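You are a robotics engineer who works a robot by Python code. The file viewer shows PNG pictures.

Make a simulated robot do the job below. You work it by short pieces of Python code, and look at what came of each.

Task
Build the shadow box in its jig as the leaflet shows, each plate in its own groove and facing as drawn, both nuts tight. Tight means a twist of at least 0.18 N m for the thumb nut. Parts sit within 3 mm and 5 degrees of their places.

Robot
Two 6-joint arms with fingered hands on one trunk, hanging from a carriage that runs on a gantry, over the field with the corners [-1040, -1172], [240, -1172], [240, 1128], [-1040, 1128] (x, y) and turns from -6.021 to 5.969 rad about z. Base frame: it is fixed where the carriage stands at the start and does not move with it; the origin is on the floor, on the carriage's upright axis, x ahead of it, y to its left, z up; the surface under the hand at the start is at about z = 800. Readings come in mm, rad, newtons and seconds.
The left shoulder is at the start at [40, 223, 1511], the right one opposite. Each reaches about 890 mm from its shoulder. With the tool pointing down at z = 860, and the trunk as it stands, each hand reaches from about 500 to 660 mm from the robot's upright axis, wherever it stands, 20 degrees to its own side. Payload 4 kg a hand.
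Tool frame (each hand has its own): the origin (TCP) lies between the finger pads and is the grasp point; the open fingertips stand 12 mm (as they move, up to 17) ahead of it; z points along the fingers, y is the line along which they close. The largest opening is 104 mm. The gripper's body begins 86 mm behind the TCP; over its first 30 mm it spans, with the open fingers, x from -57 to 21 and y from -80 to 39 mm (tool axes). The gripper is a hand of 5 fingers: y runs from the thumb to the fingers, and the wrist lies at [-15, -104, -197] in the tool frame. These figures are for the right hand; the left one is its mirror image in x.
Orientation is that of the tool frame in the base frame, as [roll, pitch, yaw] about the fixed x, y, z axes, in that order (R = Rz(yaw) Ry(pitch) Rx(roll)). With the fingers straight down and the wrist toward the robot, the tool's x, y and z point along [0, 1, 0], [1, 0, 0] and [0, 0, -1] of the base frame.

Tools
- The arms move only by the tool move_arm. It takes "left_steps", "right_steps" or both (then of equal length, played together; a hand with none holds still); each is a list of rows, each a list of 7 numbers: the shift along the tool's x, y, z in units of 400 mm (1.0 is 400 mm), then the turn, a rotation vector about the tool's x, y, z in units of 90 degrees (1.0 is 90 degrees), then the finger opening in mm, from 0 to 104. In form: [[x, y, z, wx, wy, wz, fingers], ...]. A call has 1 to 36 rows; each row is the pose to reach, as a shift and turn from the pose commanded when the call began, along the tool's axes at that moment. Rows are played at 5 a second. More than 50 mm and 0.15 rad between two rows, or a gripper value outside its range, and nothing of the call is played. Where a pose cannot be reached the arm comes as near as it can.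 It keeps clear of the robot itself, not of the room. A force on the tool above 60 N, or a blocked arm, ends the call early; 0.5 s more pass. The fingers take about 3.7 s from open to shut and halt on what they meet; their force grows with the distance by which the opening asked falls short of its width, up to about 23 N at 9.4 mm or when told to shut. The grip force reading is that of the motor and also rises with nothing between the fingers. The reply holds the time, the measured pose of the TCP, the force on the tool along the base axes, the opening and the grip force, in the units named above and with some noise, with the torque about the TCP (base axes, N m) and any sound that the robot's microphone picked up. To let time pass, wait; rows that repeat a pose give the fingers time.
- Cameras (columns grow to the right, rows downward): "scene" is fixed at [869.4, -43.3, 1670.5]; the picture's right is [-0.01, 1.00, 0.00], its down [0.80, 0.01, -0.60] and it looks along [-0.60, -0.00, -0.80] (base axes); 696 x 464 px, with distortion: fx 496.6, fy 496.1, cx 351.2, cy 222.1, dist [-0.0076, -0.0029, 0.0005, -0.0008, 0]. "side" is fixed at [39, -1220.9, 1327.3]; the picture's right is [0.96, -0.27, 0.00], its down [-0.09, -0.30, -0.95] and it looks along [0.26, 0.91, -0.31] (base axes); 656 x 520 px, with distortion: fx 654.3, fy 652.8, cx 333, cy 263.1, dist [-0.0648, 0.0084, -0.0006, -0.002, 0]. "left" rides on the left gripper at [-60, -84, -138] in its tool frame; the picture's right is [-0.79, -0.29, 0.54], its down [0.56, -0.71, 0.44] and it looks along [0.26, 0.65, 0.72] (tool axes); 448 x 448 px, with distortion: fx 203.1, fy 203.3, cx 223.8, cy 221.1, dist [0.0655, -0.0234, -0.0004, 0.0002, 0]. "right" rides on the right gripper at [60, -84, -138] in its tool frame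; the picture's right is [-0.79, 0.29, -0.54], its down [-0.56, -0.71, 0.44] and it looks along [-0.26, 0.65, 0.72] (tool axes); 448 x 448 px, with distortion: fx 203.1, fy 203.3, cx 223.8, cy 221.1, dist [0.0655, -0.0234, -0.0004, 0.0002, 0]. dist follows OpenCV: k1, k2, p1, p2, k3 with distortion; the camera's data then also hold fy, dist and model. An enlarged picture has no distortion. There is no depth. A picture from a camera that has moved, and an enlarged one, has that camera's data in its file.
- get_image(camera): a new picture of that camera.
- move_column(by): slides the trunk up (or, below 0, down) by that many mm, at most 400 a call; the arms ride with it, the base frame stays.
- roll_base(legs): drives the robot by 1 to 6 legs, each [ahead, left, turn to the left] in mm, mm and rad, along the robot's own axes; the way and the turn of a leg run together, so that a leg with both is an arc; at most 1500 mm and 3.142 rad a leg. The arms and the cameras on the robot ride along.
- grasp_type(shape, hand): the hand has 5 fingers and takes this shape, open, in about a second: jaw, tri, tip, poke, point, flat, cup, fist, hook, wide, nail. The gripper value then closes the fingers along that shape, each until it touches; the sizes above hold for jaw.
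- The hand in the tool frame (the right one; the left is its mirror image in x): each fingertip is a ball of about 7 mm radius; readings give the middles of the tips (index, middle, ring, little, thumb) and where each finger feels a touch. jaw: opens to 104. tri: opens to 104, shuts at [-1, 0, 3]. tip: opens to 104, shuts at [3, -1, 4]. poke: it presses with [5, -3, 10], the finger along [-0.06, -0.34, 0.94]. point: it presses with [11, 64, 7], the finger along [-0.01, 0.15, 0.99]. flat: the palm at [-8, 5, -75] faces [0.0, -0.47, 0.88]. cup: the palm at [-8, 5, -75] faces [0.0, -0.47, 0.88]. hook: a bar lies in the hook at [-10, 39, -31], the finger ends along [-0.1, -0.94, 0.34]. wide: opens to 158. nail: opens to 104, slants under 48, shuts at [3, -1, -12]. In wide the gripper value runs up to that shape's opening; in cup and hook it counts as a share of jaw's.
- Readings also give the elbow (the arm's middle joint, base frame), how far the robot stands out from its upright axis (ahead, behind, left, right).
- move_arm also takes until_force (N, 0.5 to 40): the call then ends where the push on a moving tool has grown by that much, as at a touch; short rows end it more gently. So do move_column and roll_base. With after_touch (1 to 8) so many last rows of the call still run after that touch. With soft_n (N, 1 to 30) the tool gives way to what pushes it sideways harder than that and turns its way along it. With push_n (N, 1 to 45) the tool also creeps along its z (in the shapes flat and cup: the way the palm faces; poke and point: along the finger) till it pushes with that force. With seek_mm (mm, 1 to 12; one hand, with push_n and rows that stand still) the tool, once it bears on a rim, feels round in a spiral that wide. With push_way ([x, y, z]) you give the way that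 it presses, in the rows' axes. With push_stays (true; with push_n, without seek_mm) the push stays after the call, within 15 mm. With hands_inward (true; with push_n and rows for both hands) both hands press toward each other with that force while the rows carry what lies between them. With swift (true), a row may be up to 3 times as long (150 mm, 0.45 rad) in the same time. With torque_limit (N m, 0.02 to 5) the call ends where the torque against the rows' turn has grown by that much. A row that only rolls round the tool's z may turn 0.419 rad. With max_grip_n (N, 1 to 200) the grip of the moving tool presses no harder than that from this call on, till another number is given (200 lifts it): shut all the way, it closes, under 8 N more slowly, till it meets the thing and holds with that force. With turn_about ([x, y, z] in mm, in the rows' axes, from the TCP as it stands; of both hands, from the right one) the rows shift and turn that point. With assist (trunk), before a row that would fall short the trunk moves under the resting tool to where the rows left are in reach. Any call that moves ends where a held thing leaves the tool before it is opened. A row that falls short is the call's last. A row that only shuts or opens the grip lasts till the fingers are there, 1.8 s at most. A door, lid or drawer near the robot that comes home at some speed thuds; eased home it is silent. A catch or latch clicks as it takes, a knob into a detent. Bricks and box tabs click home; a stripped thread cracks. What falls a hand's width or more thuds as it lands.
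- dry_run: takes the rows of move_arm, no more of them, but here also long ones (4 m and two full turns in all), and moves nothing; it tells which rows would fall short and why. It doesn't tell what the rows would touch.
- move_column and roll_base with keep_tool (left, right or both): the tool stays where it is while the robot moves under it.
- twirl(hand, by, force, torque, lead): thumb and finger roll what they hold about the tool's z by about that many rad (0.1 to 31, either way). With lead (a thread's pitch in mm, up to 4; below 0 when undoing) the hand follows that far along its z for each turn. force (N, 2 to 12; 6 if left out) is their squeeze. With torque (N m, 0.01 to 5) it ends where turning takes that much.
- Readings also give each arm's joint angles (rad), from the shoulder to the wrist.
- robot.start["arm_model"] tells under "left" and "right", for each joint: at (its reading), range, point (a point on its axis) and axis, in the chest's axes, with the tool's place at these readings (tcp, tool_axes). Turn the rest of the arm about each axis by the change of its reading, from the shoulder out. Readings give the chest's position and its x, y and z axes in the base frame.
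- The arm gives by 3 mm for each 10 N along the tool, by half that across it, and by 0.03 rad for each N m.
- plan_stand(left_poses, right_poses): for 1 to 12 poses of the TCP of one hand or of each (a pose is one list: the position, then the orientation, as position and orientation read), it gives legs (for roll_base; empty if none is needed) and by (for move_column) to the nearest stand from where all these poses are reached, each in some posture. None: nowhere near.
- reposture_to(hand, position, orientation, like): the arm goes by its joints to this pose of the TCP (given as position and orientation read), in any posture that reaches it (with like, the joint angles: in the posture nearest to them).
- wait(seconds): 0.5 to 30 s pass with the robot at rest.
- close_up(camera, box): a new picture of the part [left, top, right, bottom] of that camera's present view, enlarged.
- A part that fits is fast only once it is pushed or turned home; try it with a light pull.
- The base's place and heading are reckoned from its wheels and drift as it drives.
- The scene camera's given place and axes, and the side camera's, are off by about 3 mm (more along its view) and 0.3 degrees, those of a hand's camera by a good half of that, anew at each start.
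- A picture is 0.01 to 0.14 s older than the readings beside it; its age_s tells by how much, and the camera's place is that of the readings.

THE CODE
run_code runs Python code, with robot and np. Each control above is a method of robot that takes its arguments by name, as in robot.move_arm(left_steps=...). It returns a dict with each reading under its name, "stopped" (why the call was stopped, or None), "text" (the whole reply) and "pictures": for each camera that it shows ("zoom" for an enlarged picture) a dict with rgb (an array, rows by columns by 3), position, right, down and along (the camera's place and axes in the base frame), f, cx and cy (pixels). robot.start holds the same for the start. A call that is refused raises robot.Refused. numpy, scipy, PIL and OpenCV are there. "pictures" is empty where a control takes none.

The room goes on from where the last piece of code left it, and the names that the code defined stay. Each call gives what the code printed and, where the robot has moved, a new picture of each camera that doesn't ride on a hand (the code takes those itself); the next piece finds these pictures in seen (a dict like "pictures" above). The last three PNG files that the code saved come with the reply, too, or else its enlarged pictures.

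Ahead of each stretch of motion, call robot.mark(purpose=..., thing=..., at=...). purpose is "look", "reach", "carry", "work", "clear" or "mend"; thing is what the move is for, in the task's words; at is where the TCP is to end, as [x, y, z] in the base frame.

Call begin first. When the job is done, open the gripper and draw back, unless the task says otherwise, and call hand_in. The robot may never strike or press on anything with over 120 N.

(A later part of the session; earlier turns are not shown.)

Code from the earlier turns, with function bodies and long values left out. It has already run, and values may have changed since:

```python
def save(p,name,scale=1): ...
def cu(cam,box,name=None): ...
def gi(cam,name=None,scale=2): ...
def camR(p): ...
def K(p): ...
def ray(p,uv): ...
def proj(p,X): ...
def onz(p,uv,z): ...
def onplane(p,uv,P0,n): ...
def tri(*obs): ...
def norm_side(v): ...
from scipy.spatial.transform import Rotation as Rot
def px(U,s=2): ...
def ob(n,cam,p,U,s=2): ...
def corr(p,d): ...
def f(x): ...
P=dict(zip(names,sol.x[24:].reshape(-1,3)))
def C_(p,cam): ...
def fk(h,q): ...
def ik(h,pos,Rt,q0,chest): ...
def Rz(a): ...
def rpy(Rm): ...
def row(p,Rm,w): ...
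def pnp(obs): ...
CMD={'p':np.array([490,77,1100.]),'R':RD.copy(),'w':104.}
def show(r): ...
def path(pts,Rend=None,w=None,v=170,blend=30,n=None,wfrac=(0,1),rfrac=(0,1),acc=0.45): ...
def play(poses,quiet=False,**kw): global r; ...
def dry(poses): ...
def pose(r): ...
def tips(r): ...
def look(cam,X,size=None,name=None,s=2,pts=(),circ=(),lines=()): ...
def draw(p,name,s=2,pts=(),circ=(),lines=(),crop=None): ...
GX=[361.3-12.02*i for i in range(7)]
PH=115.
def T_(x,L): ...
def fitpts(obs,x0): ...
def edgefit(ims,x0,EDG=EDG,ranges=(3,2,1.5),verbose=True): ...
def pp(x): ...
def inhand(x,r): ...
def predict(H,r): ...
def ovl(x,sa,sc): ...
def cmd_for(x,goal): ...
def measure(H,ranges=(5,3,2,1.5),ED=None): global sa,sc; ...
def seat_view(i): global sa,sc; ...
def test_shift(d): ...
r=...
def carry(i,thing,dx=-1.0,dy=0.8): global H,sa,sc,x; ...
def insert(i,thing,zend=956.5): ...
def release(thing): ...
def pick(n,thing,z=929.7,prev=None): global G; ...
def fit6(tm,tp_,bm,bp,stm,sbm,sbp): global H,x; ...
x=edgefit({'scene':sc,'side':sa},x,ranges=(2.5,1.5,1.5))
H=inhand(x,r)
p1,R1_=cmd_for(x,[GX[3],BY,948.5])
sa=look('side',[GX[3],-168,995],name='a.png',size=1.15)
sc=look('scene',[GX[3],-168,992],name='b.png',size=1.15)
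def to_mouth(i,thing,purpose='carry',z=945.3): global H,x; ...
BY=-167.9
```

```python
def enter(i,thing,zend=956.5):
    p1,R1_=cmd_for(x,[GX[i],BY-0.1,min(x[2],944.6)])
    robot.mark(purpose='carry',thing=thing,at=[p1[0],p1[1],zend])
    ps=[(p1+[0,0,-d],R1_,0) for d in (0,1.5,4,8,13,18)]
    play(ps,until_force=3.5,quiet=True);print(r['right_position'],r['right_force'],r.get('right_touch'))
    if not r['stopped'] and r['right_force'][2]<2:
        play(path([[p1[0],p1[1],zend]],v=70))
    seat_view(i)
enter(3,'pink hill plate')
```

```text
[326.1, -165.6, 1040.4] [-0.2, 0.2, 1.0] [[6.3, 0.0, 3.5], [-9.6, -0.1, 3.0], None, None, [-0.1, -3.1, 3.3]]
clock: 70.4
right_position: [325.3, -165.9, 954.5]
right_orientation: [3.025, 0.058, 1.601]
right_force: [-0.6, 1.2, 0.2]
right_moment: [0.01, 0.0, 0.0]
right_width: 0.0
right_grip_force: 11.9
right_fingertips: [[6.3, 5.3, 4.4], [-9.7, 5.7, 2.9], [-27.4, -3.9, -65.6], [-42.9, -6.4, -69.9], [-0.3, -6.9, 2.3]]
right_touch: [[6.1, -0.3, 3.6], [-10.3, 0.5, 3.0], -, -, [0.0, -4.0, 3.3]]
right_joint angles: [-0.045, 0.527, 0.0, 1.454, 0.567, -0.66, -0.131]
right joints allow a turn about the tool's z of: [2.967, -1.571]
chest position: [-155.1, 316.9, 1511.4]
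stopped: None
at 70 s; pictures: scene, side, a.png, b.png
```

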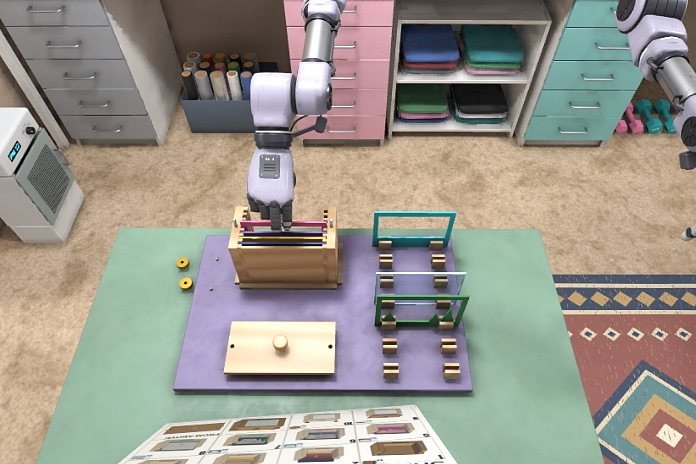

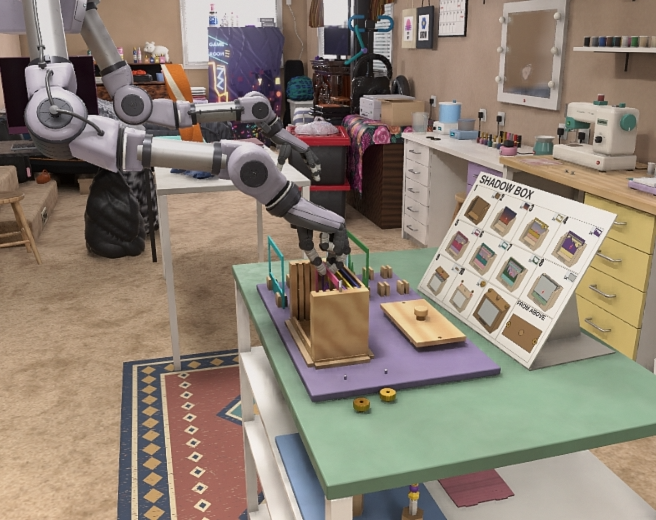

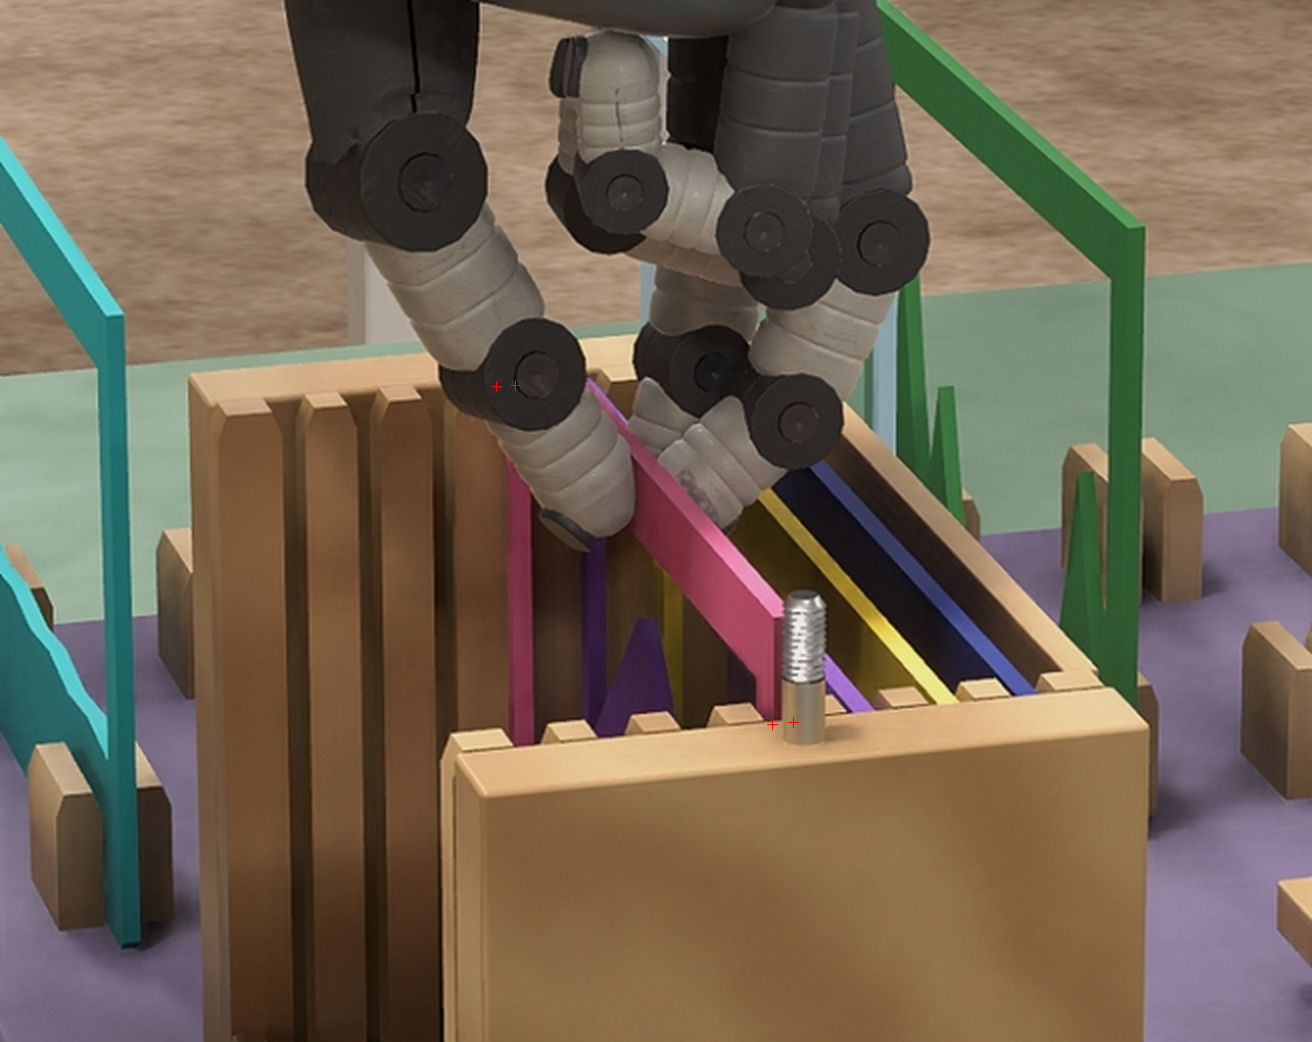

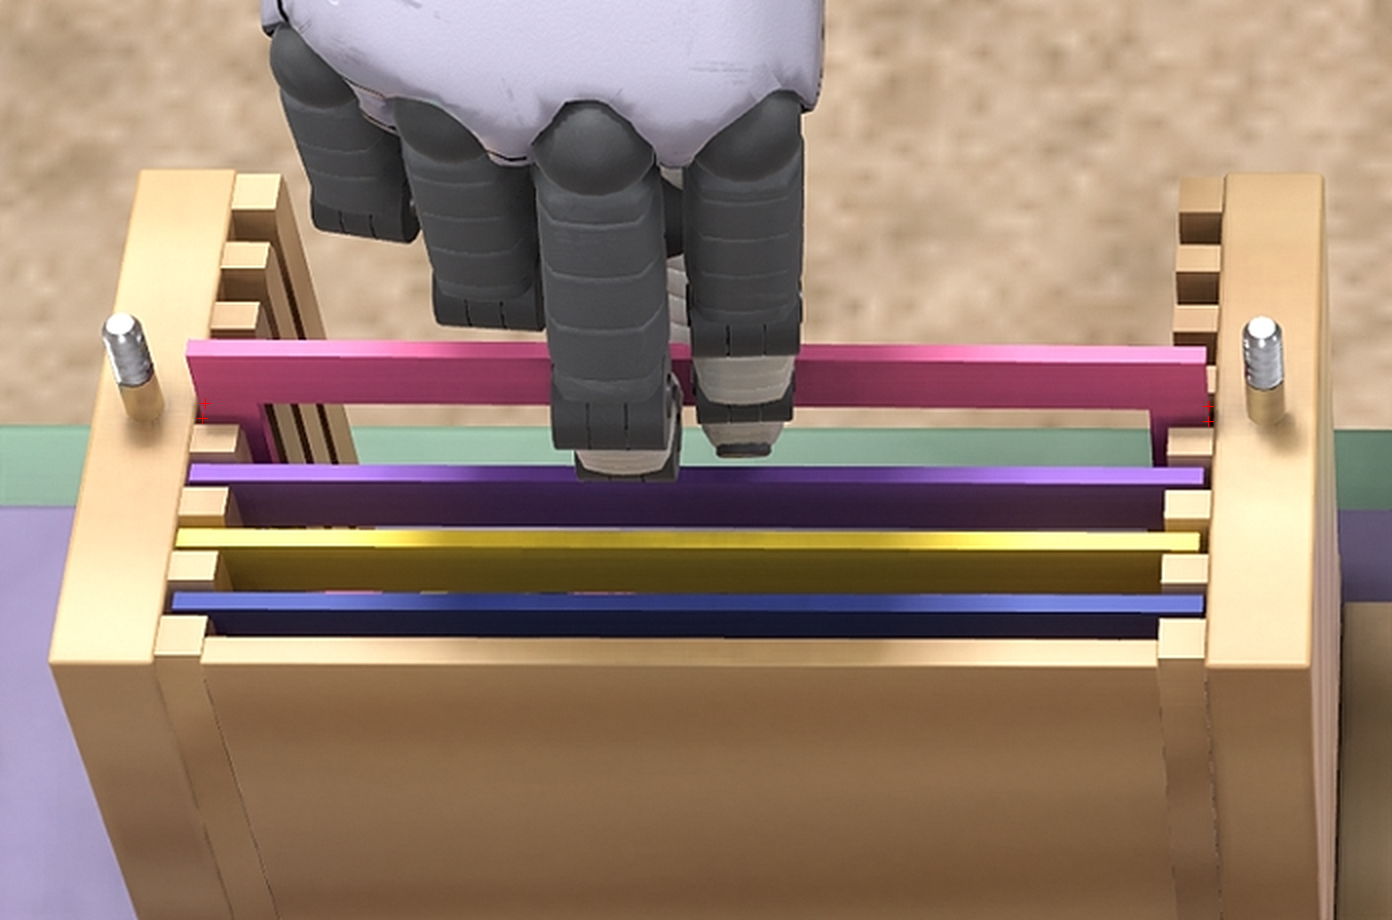

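```python
print(CMD['p'],r['right_position'],np.round(rpy(CMD['R']),4).tolist())
CMD['p']=CMD['p']+[-0.3,2.2,-0.6]
release('pink hill plate')
pick('teal','teal wave plate',prev=3)
```

```text
[ 326.13 -168.3   956.5 ] [325.3, -165.9, 954.5] [3.0255, 0.0629, 1.6009]
released 12.9 None []
clock: 76.3
right_position: [280.0, 78.1, 931.1]
right_orientation: [3.035, 0.011, 1.61]
right_force: [0.8, -0.5, 0.8]
right_moment: [0.0, -0.02, -0.01]
right_width: 0.0
right_grip_force: 11.9
right_fingertips: [[5.8, 5.9, 4.4], [-9.8, 5.6, 3.5], [-25.8, -7.5, -60.0], [-42.0, -9.4, -65.2], [0.3, -8.5, 1.7]]
right_touch: [[5.6, 0.8, 4.1], [-9.8, 0.4, 2.7], -, -, [-0.9, -1.7, 3.5]]
right_joint angles: [-0.188, -0.084, 0.0, 1.696, -0.042, -0.757, -0.073]
right joints allow a turn about the tool's z of: [0.349, -2.967]
chest position: [-155.1, 316.9, 1511.4]
stopped: None
at 76 s; pictures: scene, side, a.png, b.png, c.png
```

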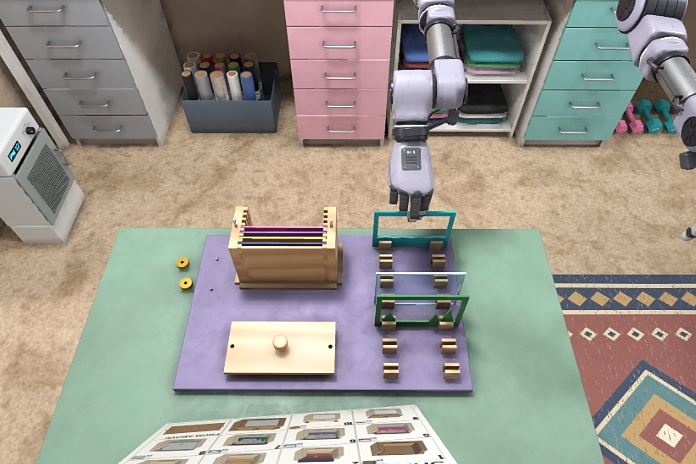

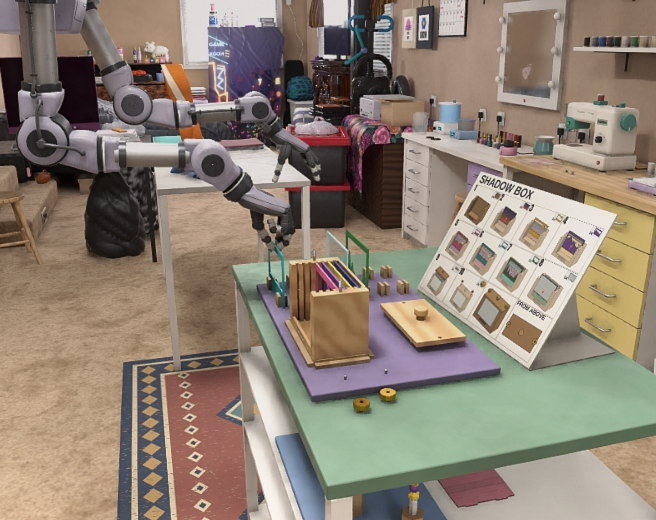

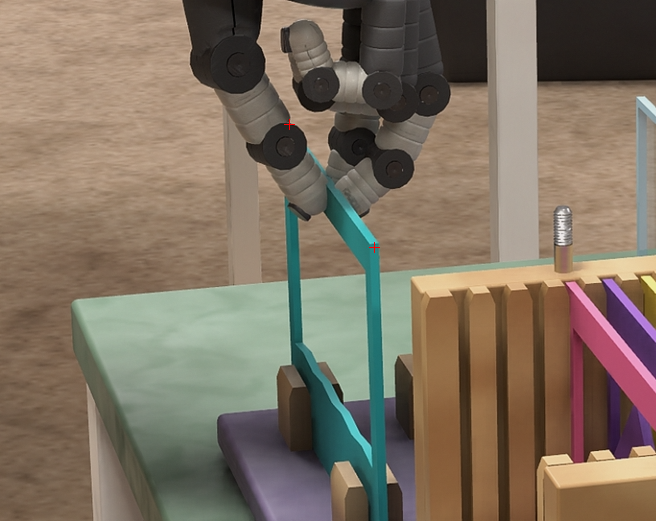

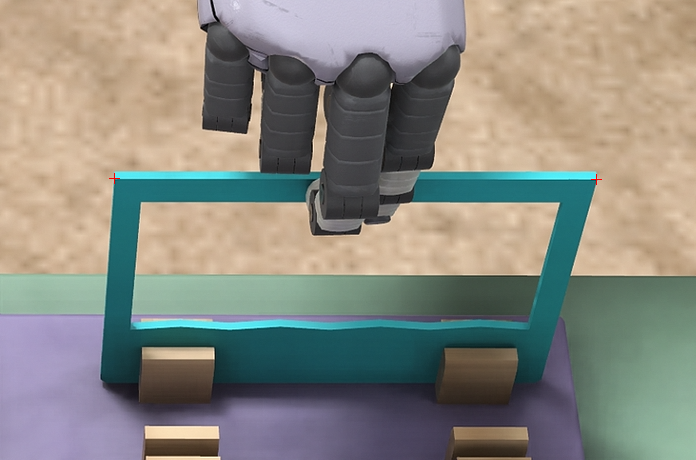

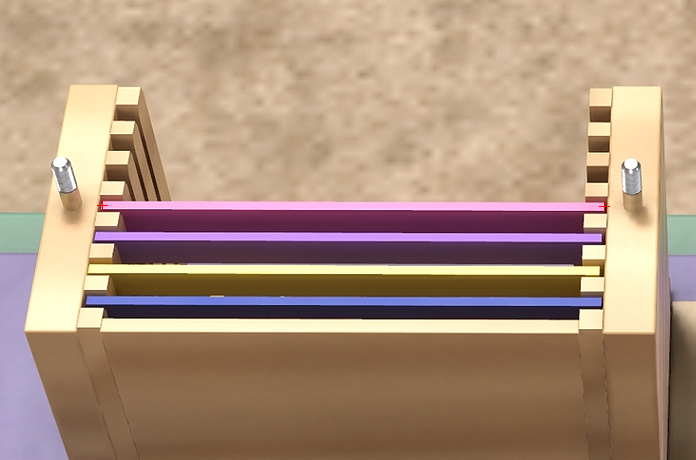

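```python
carry(4,'teal wave plate',dx=0.2,dy=0.3)
```

```text
clock: 80.0
right_position: [313.6, -168.1, 1068.8]
right_orientation: [3.035, 0.011, 1.61]
right_force: [-0.5, -0.5, 0.4]
right_moment: [0.02, -0.01, 0.03]
right_width: 0.0
right_grip_force: 11.6
right_fingertips: [[6.2, 5.1, 3.6], [-9.8, 5.6, 3.5], [-27.0, -5.8, -66.0], [-42.6, -6.9, -70.5], [0.0, -7.6, 2.1]]
right_touch: [[5.7, 0.0, 3.6], [-9.8, -0.1, 2.9], -, -, [-1.7, -3.3, 3.0]]
right_joint angles: [-0.183, 0.812, 0.0, 1.803, 0.665, -0.808, 0.176]
right joints allow a turn about the tool's z of: [2.443, -1.92]
chest position: [-155.1, 316.9, 1511.4]
stopped: None
at 80 s; pictures: scene, side, a.png, b.png
```

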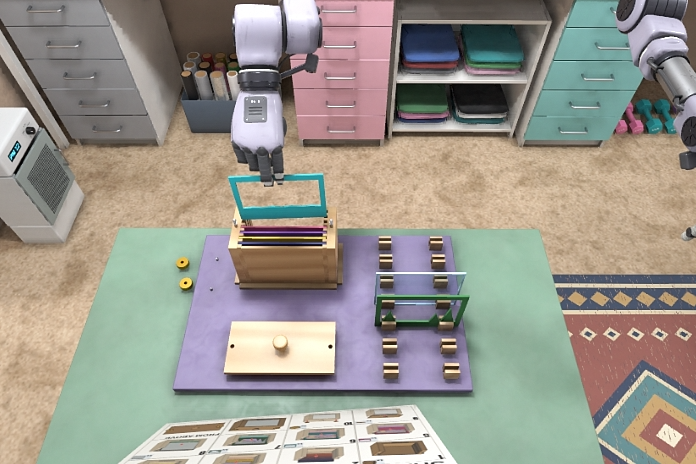

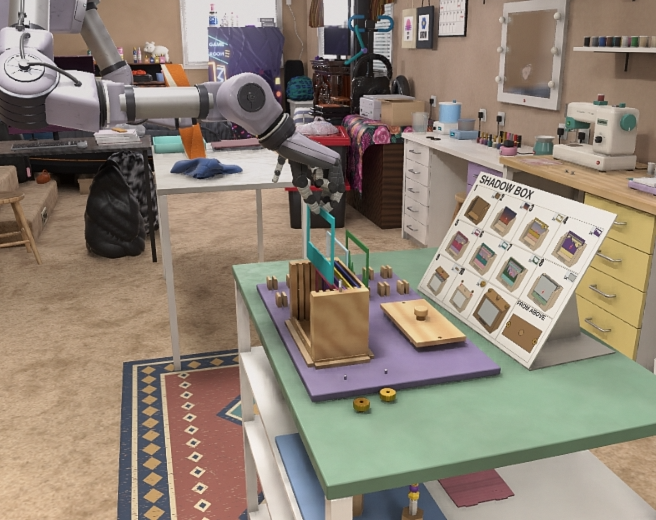

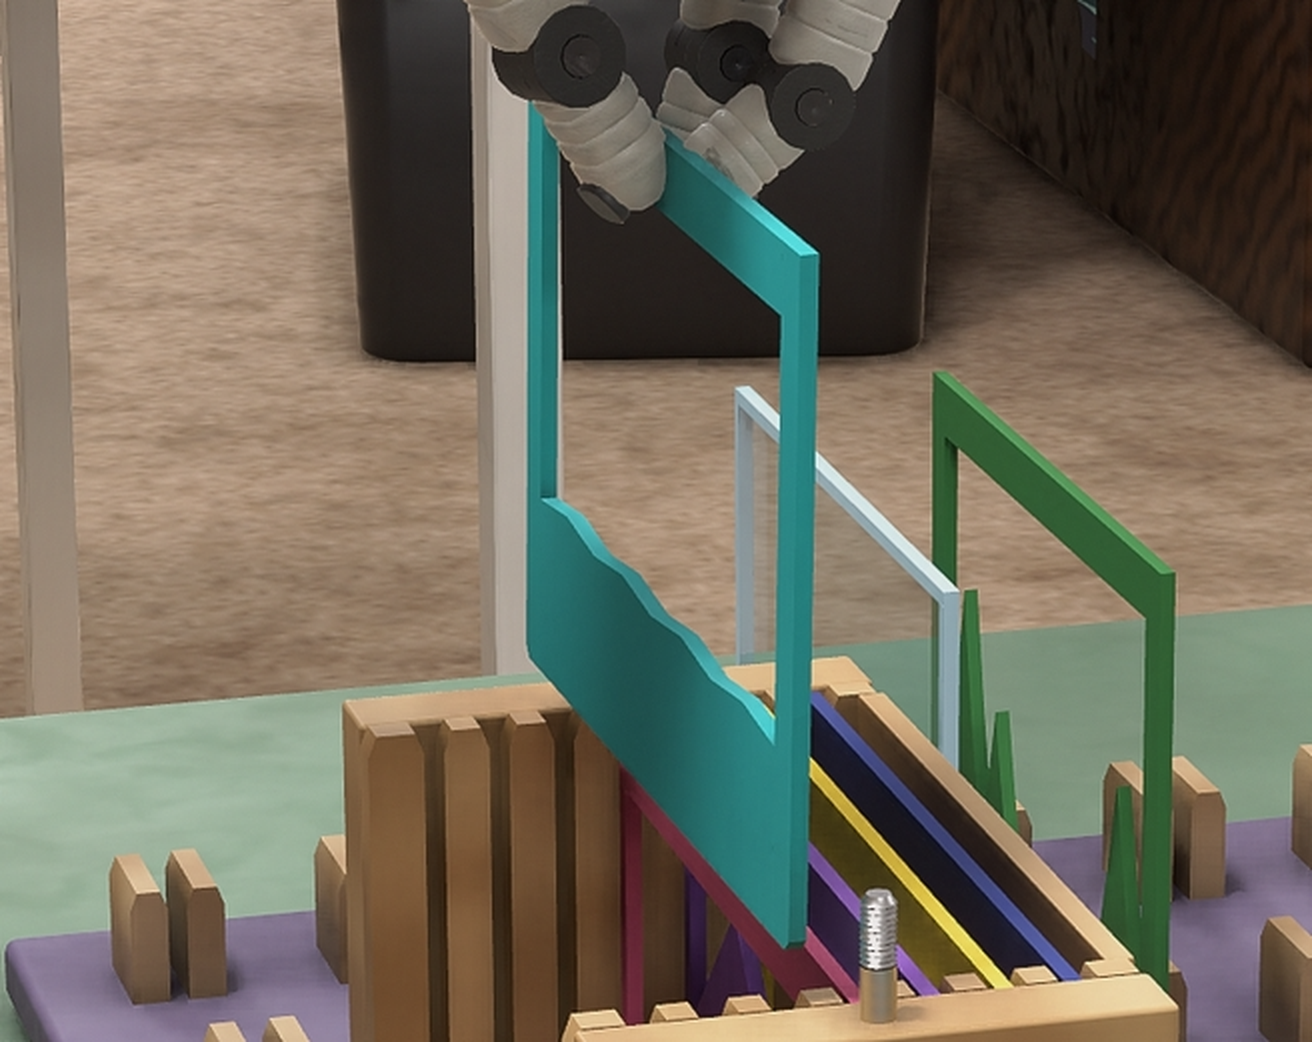

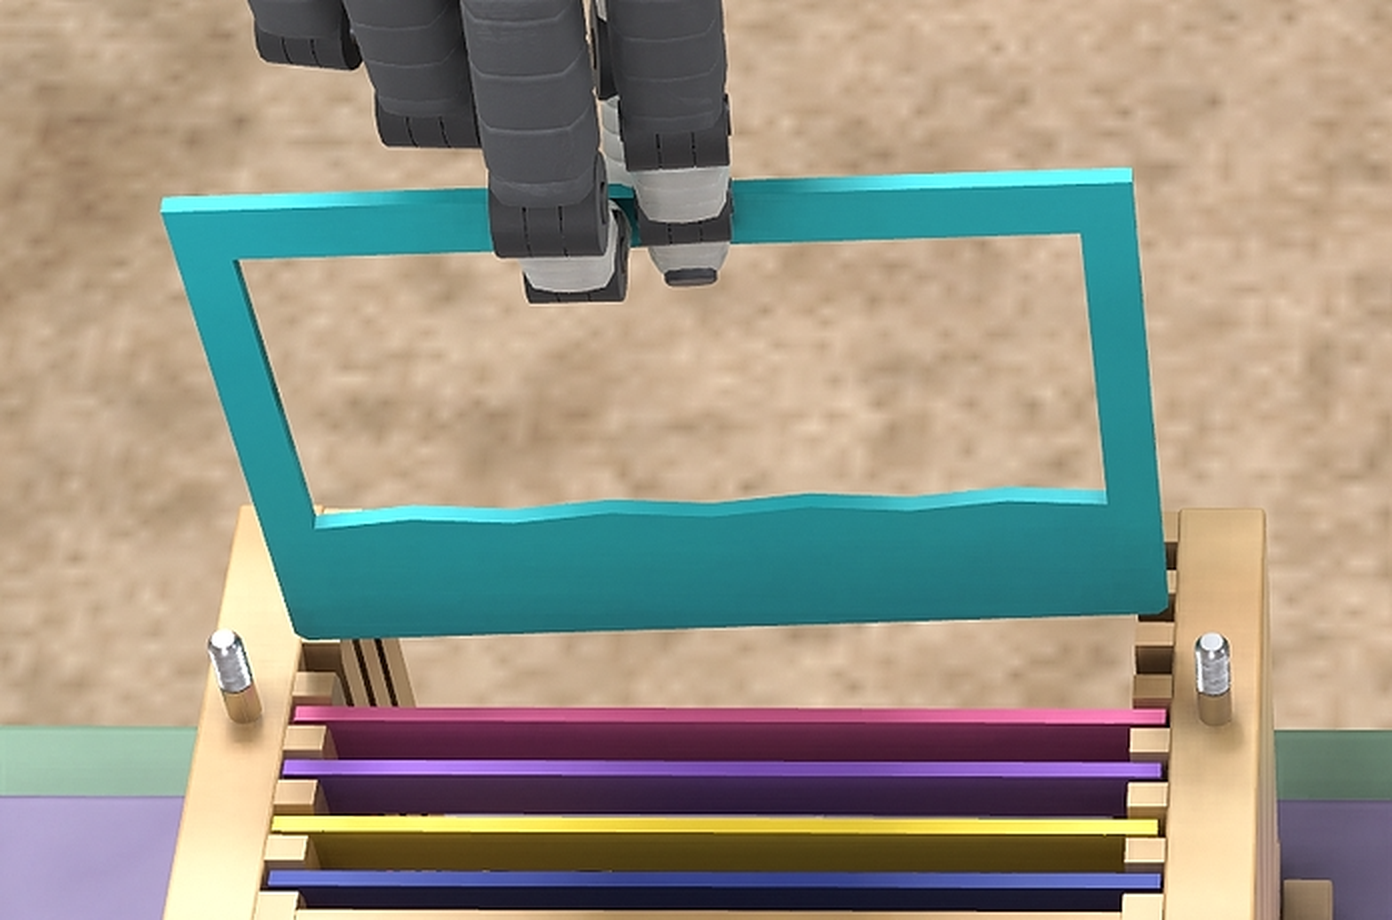

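```python
def good(i):
    c=T_(x,[(0,-78,0),(0,78,0)]);return np.abs(c[:,0]-GX[i]).max()<1.8 and abs(x[1]-BY)<1.5 and c[:,2].min()>943
if fit6((162,197),(1132,168),(306,640),(1158,614),(819,253),(806,938),(527,649)):
    to_mouth(4,'teal wave plate',z=945.8)
    if good(4): enter(4,'teal wave plate',zend=955)
```

```text
rms px 0.6668189472239291
plate bottom [ 312.27 -167.48  953.04] deg [0.58 0.73 1.99] corners [ 314.97 -245.43  952.23  309.57  -89.53  953.85]
edges [('10/10', 0.83), ('20/20', 0.5), ('50/50', 0.01), ('37/37', -0.02), ('37/37', -0.22), ('38/38', -0.51), ('30/30', -0.51), ('48/48', 0.24), ('12/12', 0.02)] rms 0.41
plate bottom [ 312.28 -167.17  953.33] deg [0.78 0.79 1.91] corners [ 314.88 -245.12  952.25  309.69  -89.22  954.41]
[311.7, -167.1, 1058.9] [ 312.8  -166.8  1059.17] [3.021, 0.026, 1.582] [3.02 0.03 1.58] [1.1, 0.5, 0.4]
pred plate bottom [ 312.04 -167.84  943.42] deg [-0.06 -0.03  0.32] corners [ 312.48 -245.84  943.5   311.61  -89.84  943.34]
edges [('10/10', 0.83), ('20/20', 0.36), ('50/50', -0.22), ('37/37', 0.01), ('37/37', -0.07), ('38/38', -0.38), ('12/30', -0.4), ('48/48', 0.36), ('12/12', -0.13)] rms 0.39
plate bottom [ 313.37 -168.52  945.1 ] deg [-0.09 -0.26  0.17] corners [ 313.6  -246.52  945.22  313.14  -90.52  944.98]
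[312.9, -166.8, 1041.3] [0.6, -0.1, -0.5] [[5.3, 1.2, 4.2], [-10.3, 0.3, 3.5], None, None, [-0.8, -3.5, 4.1]]
clock: 84.8
right_position: [314.4, -166.8, 955.3]
right_orientation: [3.031, 0.017, 1.578]
right_force: [0.0, -0.3, -0.4]
right_moment: [-0.02, -0.02, 0.03]
right_width: 0.0
right_grip_force: 11.9
right_fingertips: [[6.2, 5.1, 3.6], [-10.4, 6.1, 4.1], [-27.0, -5.8, -66.0], [-42.6, -6.9, -70.5], [0.0, -7.6, 2.1]]
right_touch: [[6.3, 1.4, 3.8], [-9.2, 2.0, 3.0], -, -, [-1.6, -2.4, 3.4]]
right_joint angles: [-0.08, 0.555, 0.0, 1.48, 0.604, -0.656, -0.089]
right joints allow a turn about the tool's z of: [2.967, -1.571]
chest position: [-155.1, 316.9, 1511.4]
stopped: None
at 85 s; pictures: scene, side, a.png, b.png
```

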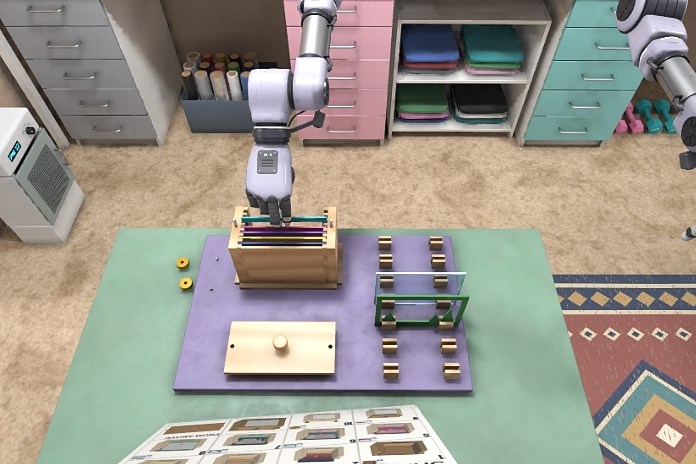

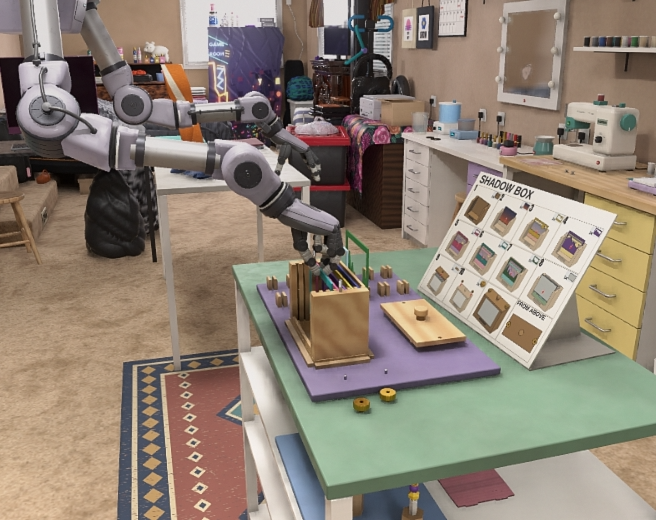

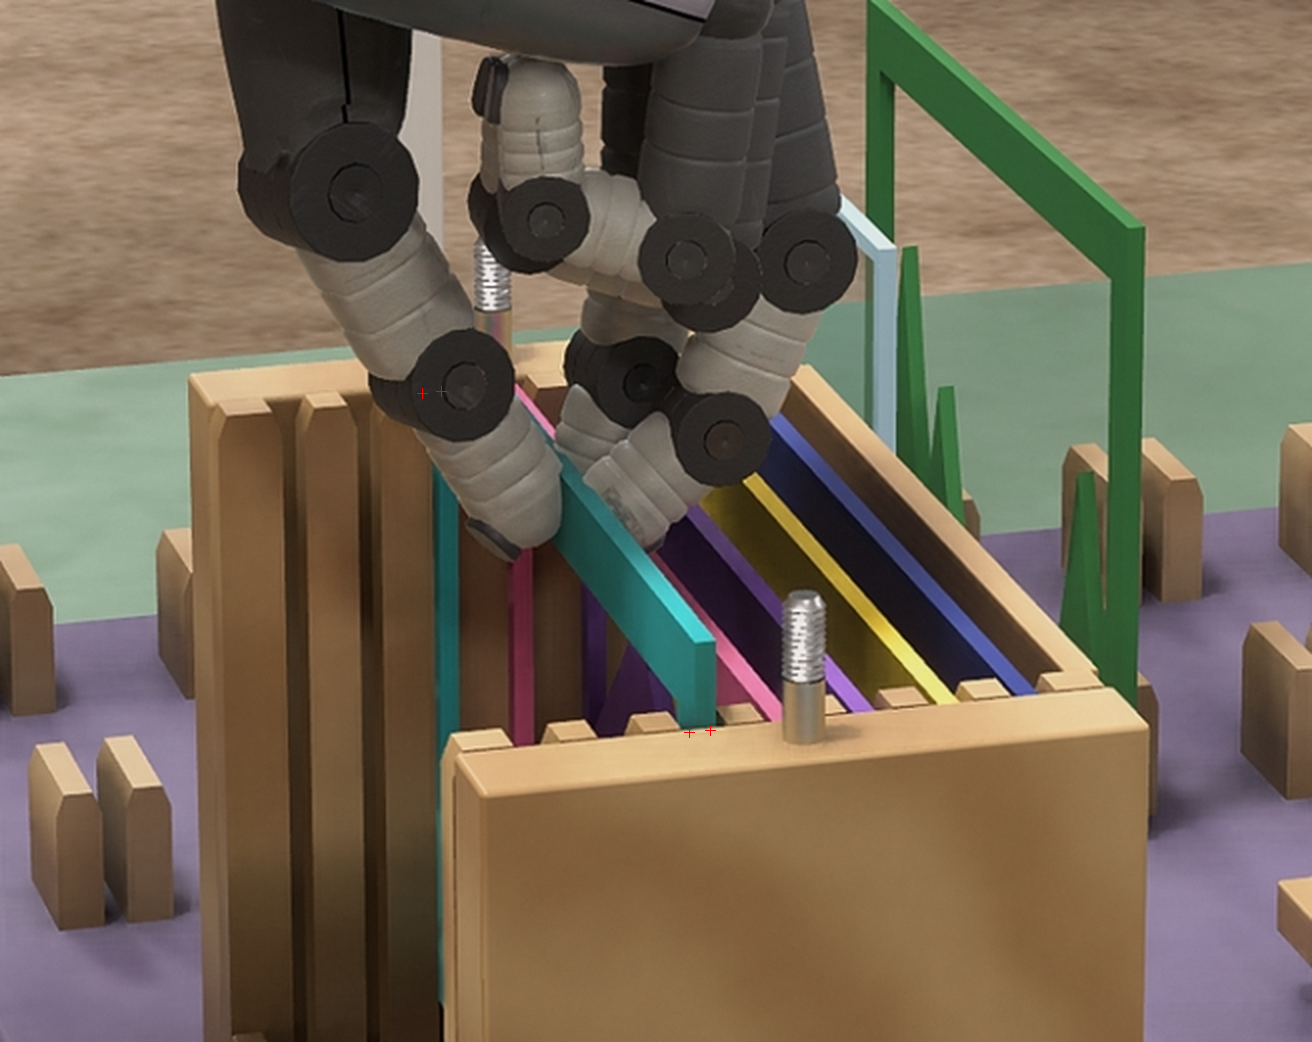

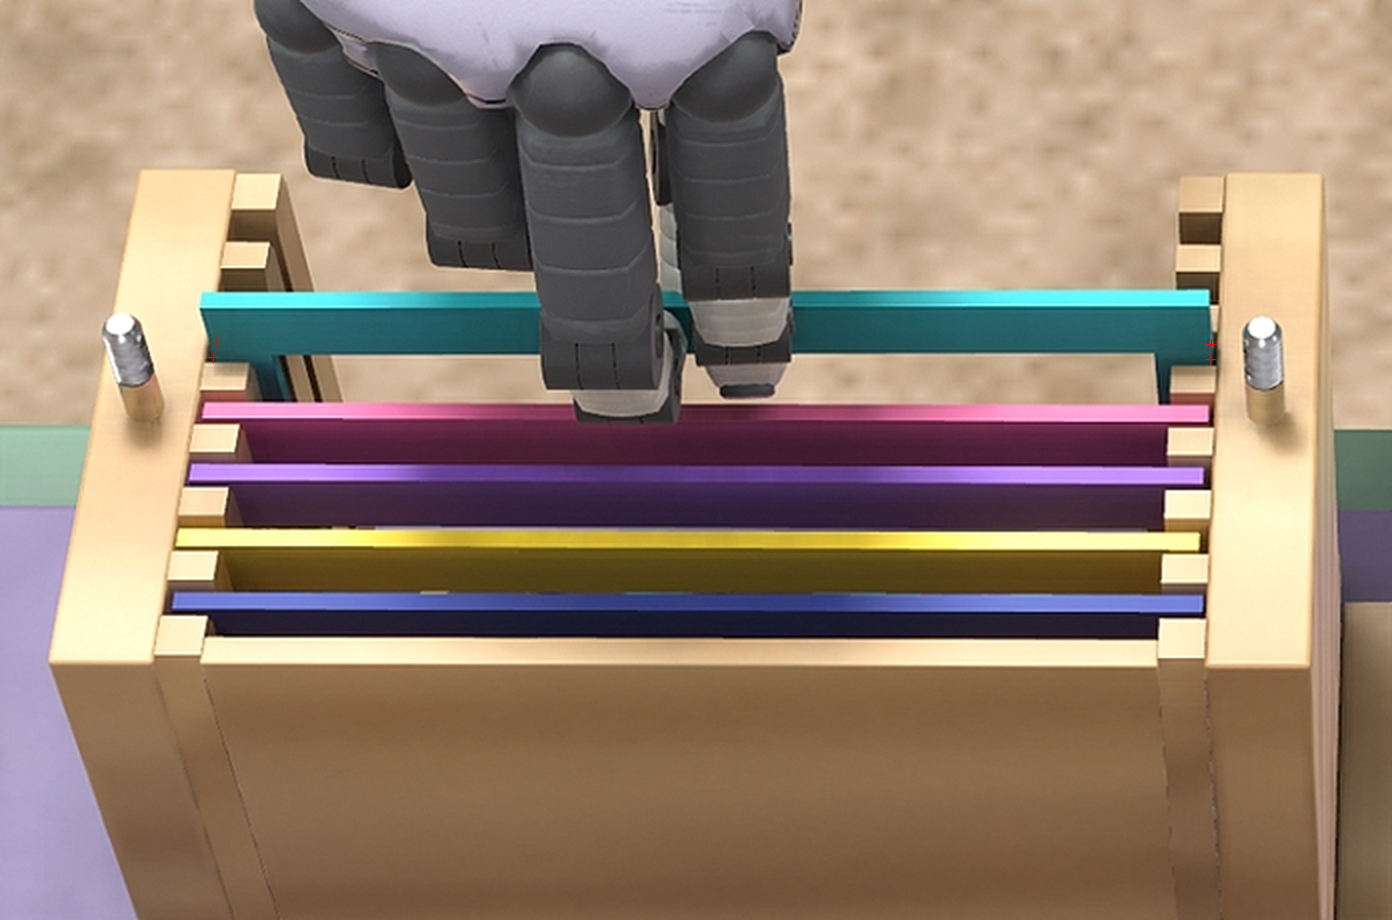

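```python
RG=Rot.from_euler('xyz',[3.029,0.012,1.592]).as_matrix()
release('teal wave plate')
pick('green','green tree plate',z=929.2,prev=4)
```

```text
released 12.6 None []
clock: 91.0
right_position: [459.6, 79.3, 928.9]
right_orientation: [3.033, 0.007, 1.597]
right_force: [0.8, 0.7, -0.1]
right_moment: [0.01, -0.03, -0.02]
right_width: 0.0
right_grip_force: 11.9
right_fingertips: [[6.2, 4.4, 4.8], [-10.2, 4.1, 2.7], [-26.0, -7.0, -62.2], [-41.3, -8.7, -66.3], [0.1, -9.4, 1.4]]
right_touch: [[6.2, -0.1, 3.8], [-10.2, -1.1, 3.0], -, -, [0.4, -4.2, 3.2]]
right_joint angles: [0.36, -0.056, 0.0, 1.028, -0.065, -0.632, 0.005]
right joints allow a turn about the tool's z of: [1.396, -1.047]
chest position: [-155.1, 316.9, 1511.4]
stopped: None
at 91 s; pictures: scene, side, a.png, b.png, c.png
```

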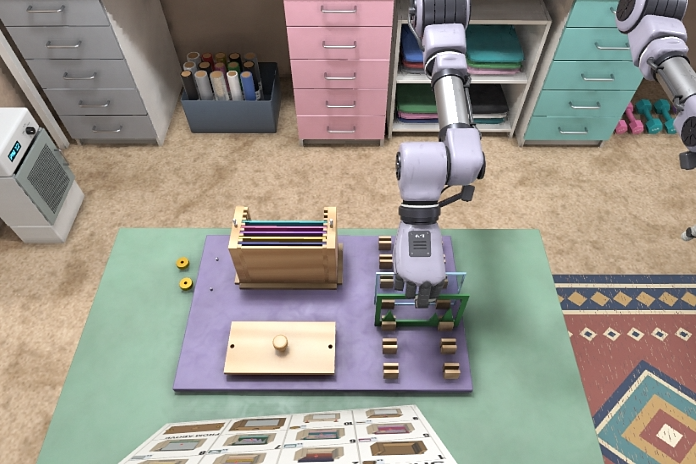

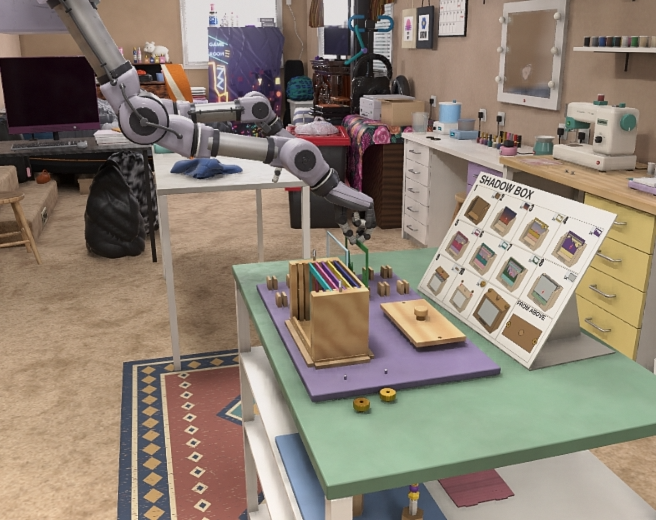

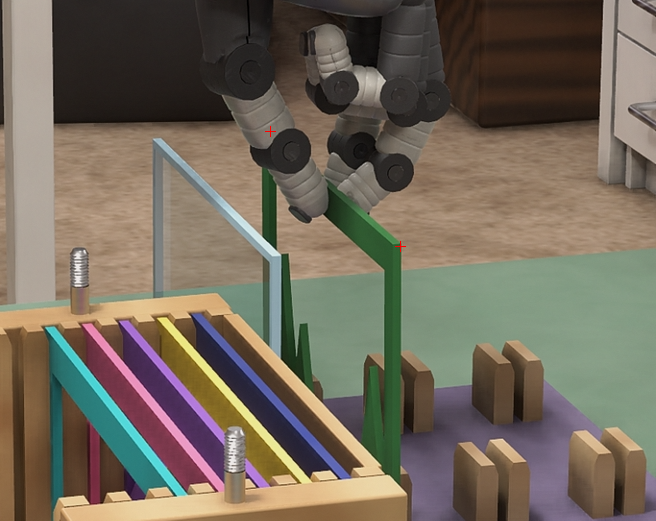

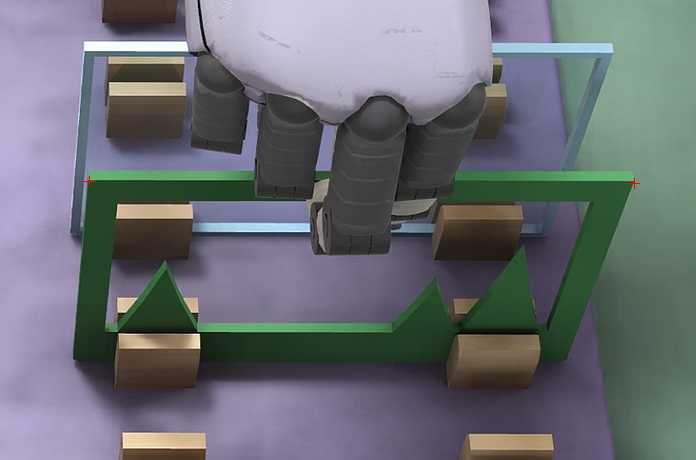

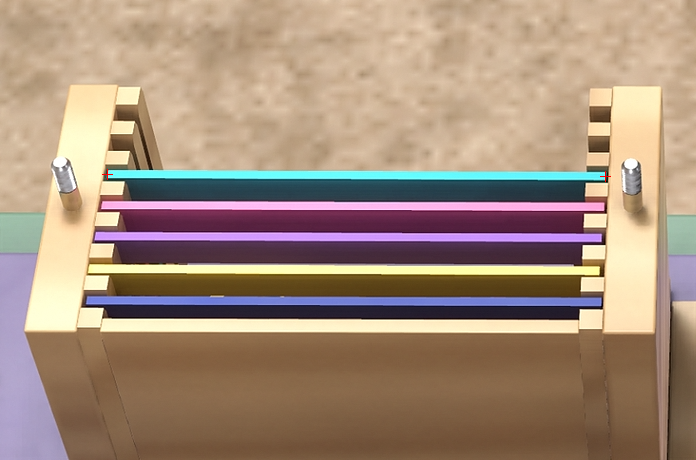

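```python
carry(5,'green tree plate',dx=1.0,dy=0.6)
```

```text
clock: 95.1
right_position: [304.0, -168.5, 1066.5]
right_orientation: [3.033, 0.007, 1.597]
right_force: [0.5, -0.7, -0.1]
right_moment: [0.01, 0.03, 0.0]
right_width: 0.0
right_grip_force: 11.8
right_fingertips: [[6.2, 4.4, 4.8], [-10.2, 4.1, 2.7], [-26.6, -4.6, -64.8], [-42.9, -8.3, -70.0], [0.1, -9.4, 1.4]]
right_touch: [[6.9, -0.4, 4.6], [-9.5, -0.4, 2.9], -, -, [0.3, -3.6, 3.4]]
right_joint angles: [-0.241, 0.841, 0.0, 1.831, 0.641, -0.766, 0.241]
right joints allow a turn about the tool's z of: [2.269, -1.92]
chest position: [-155.1, 316.9, 1511.4]
stopped: None
at 95 s; pictures: scene, side, a.png, b.png
```

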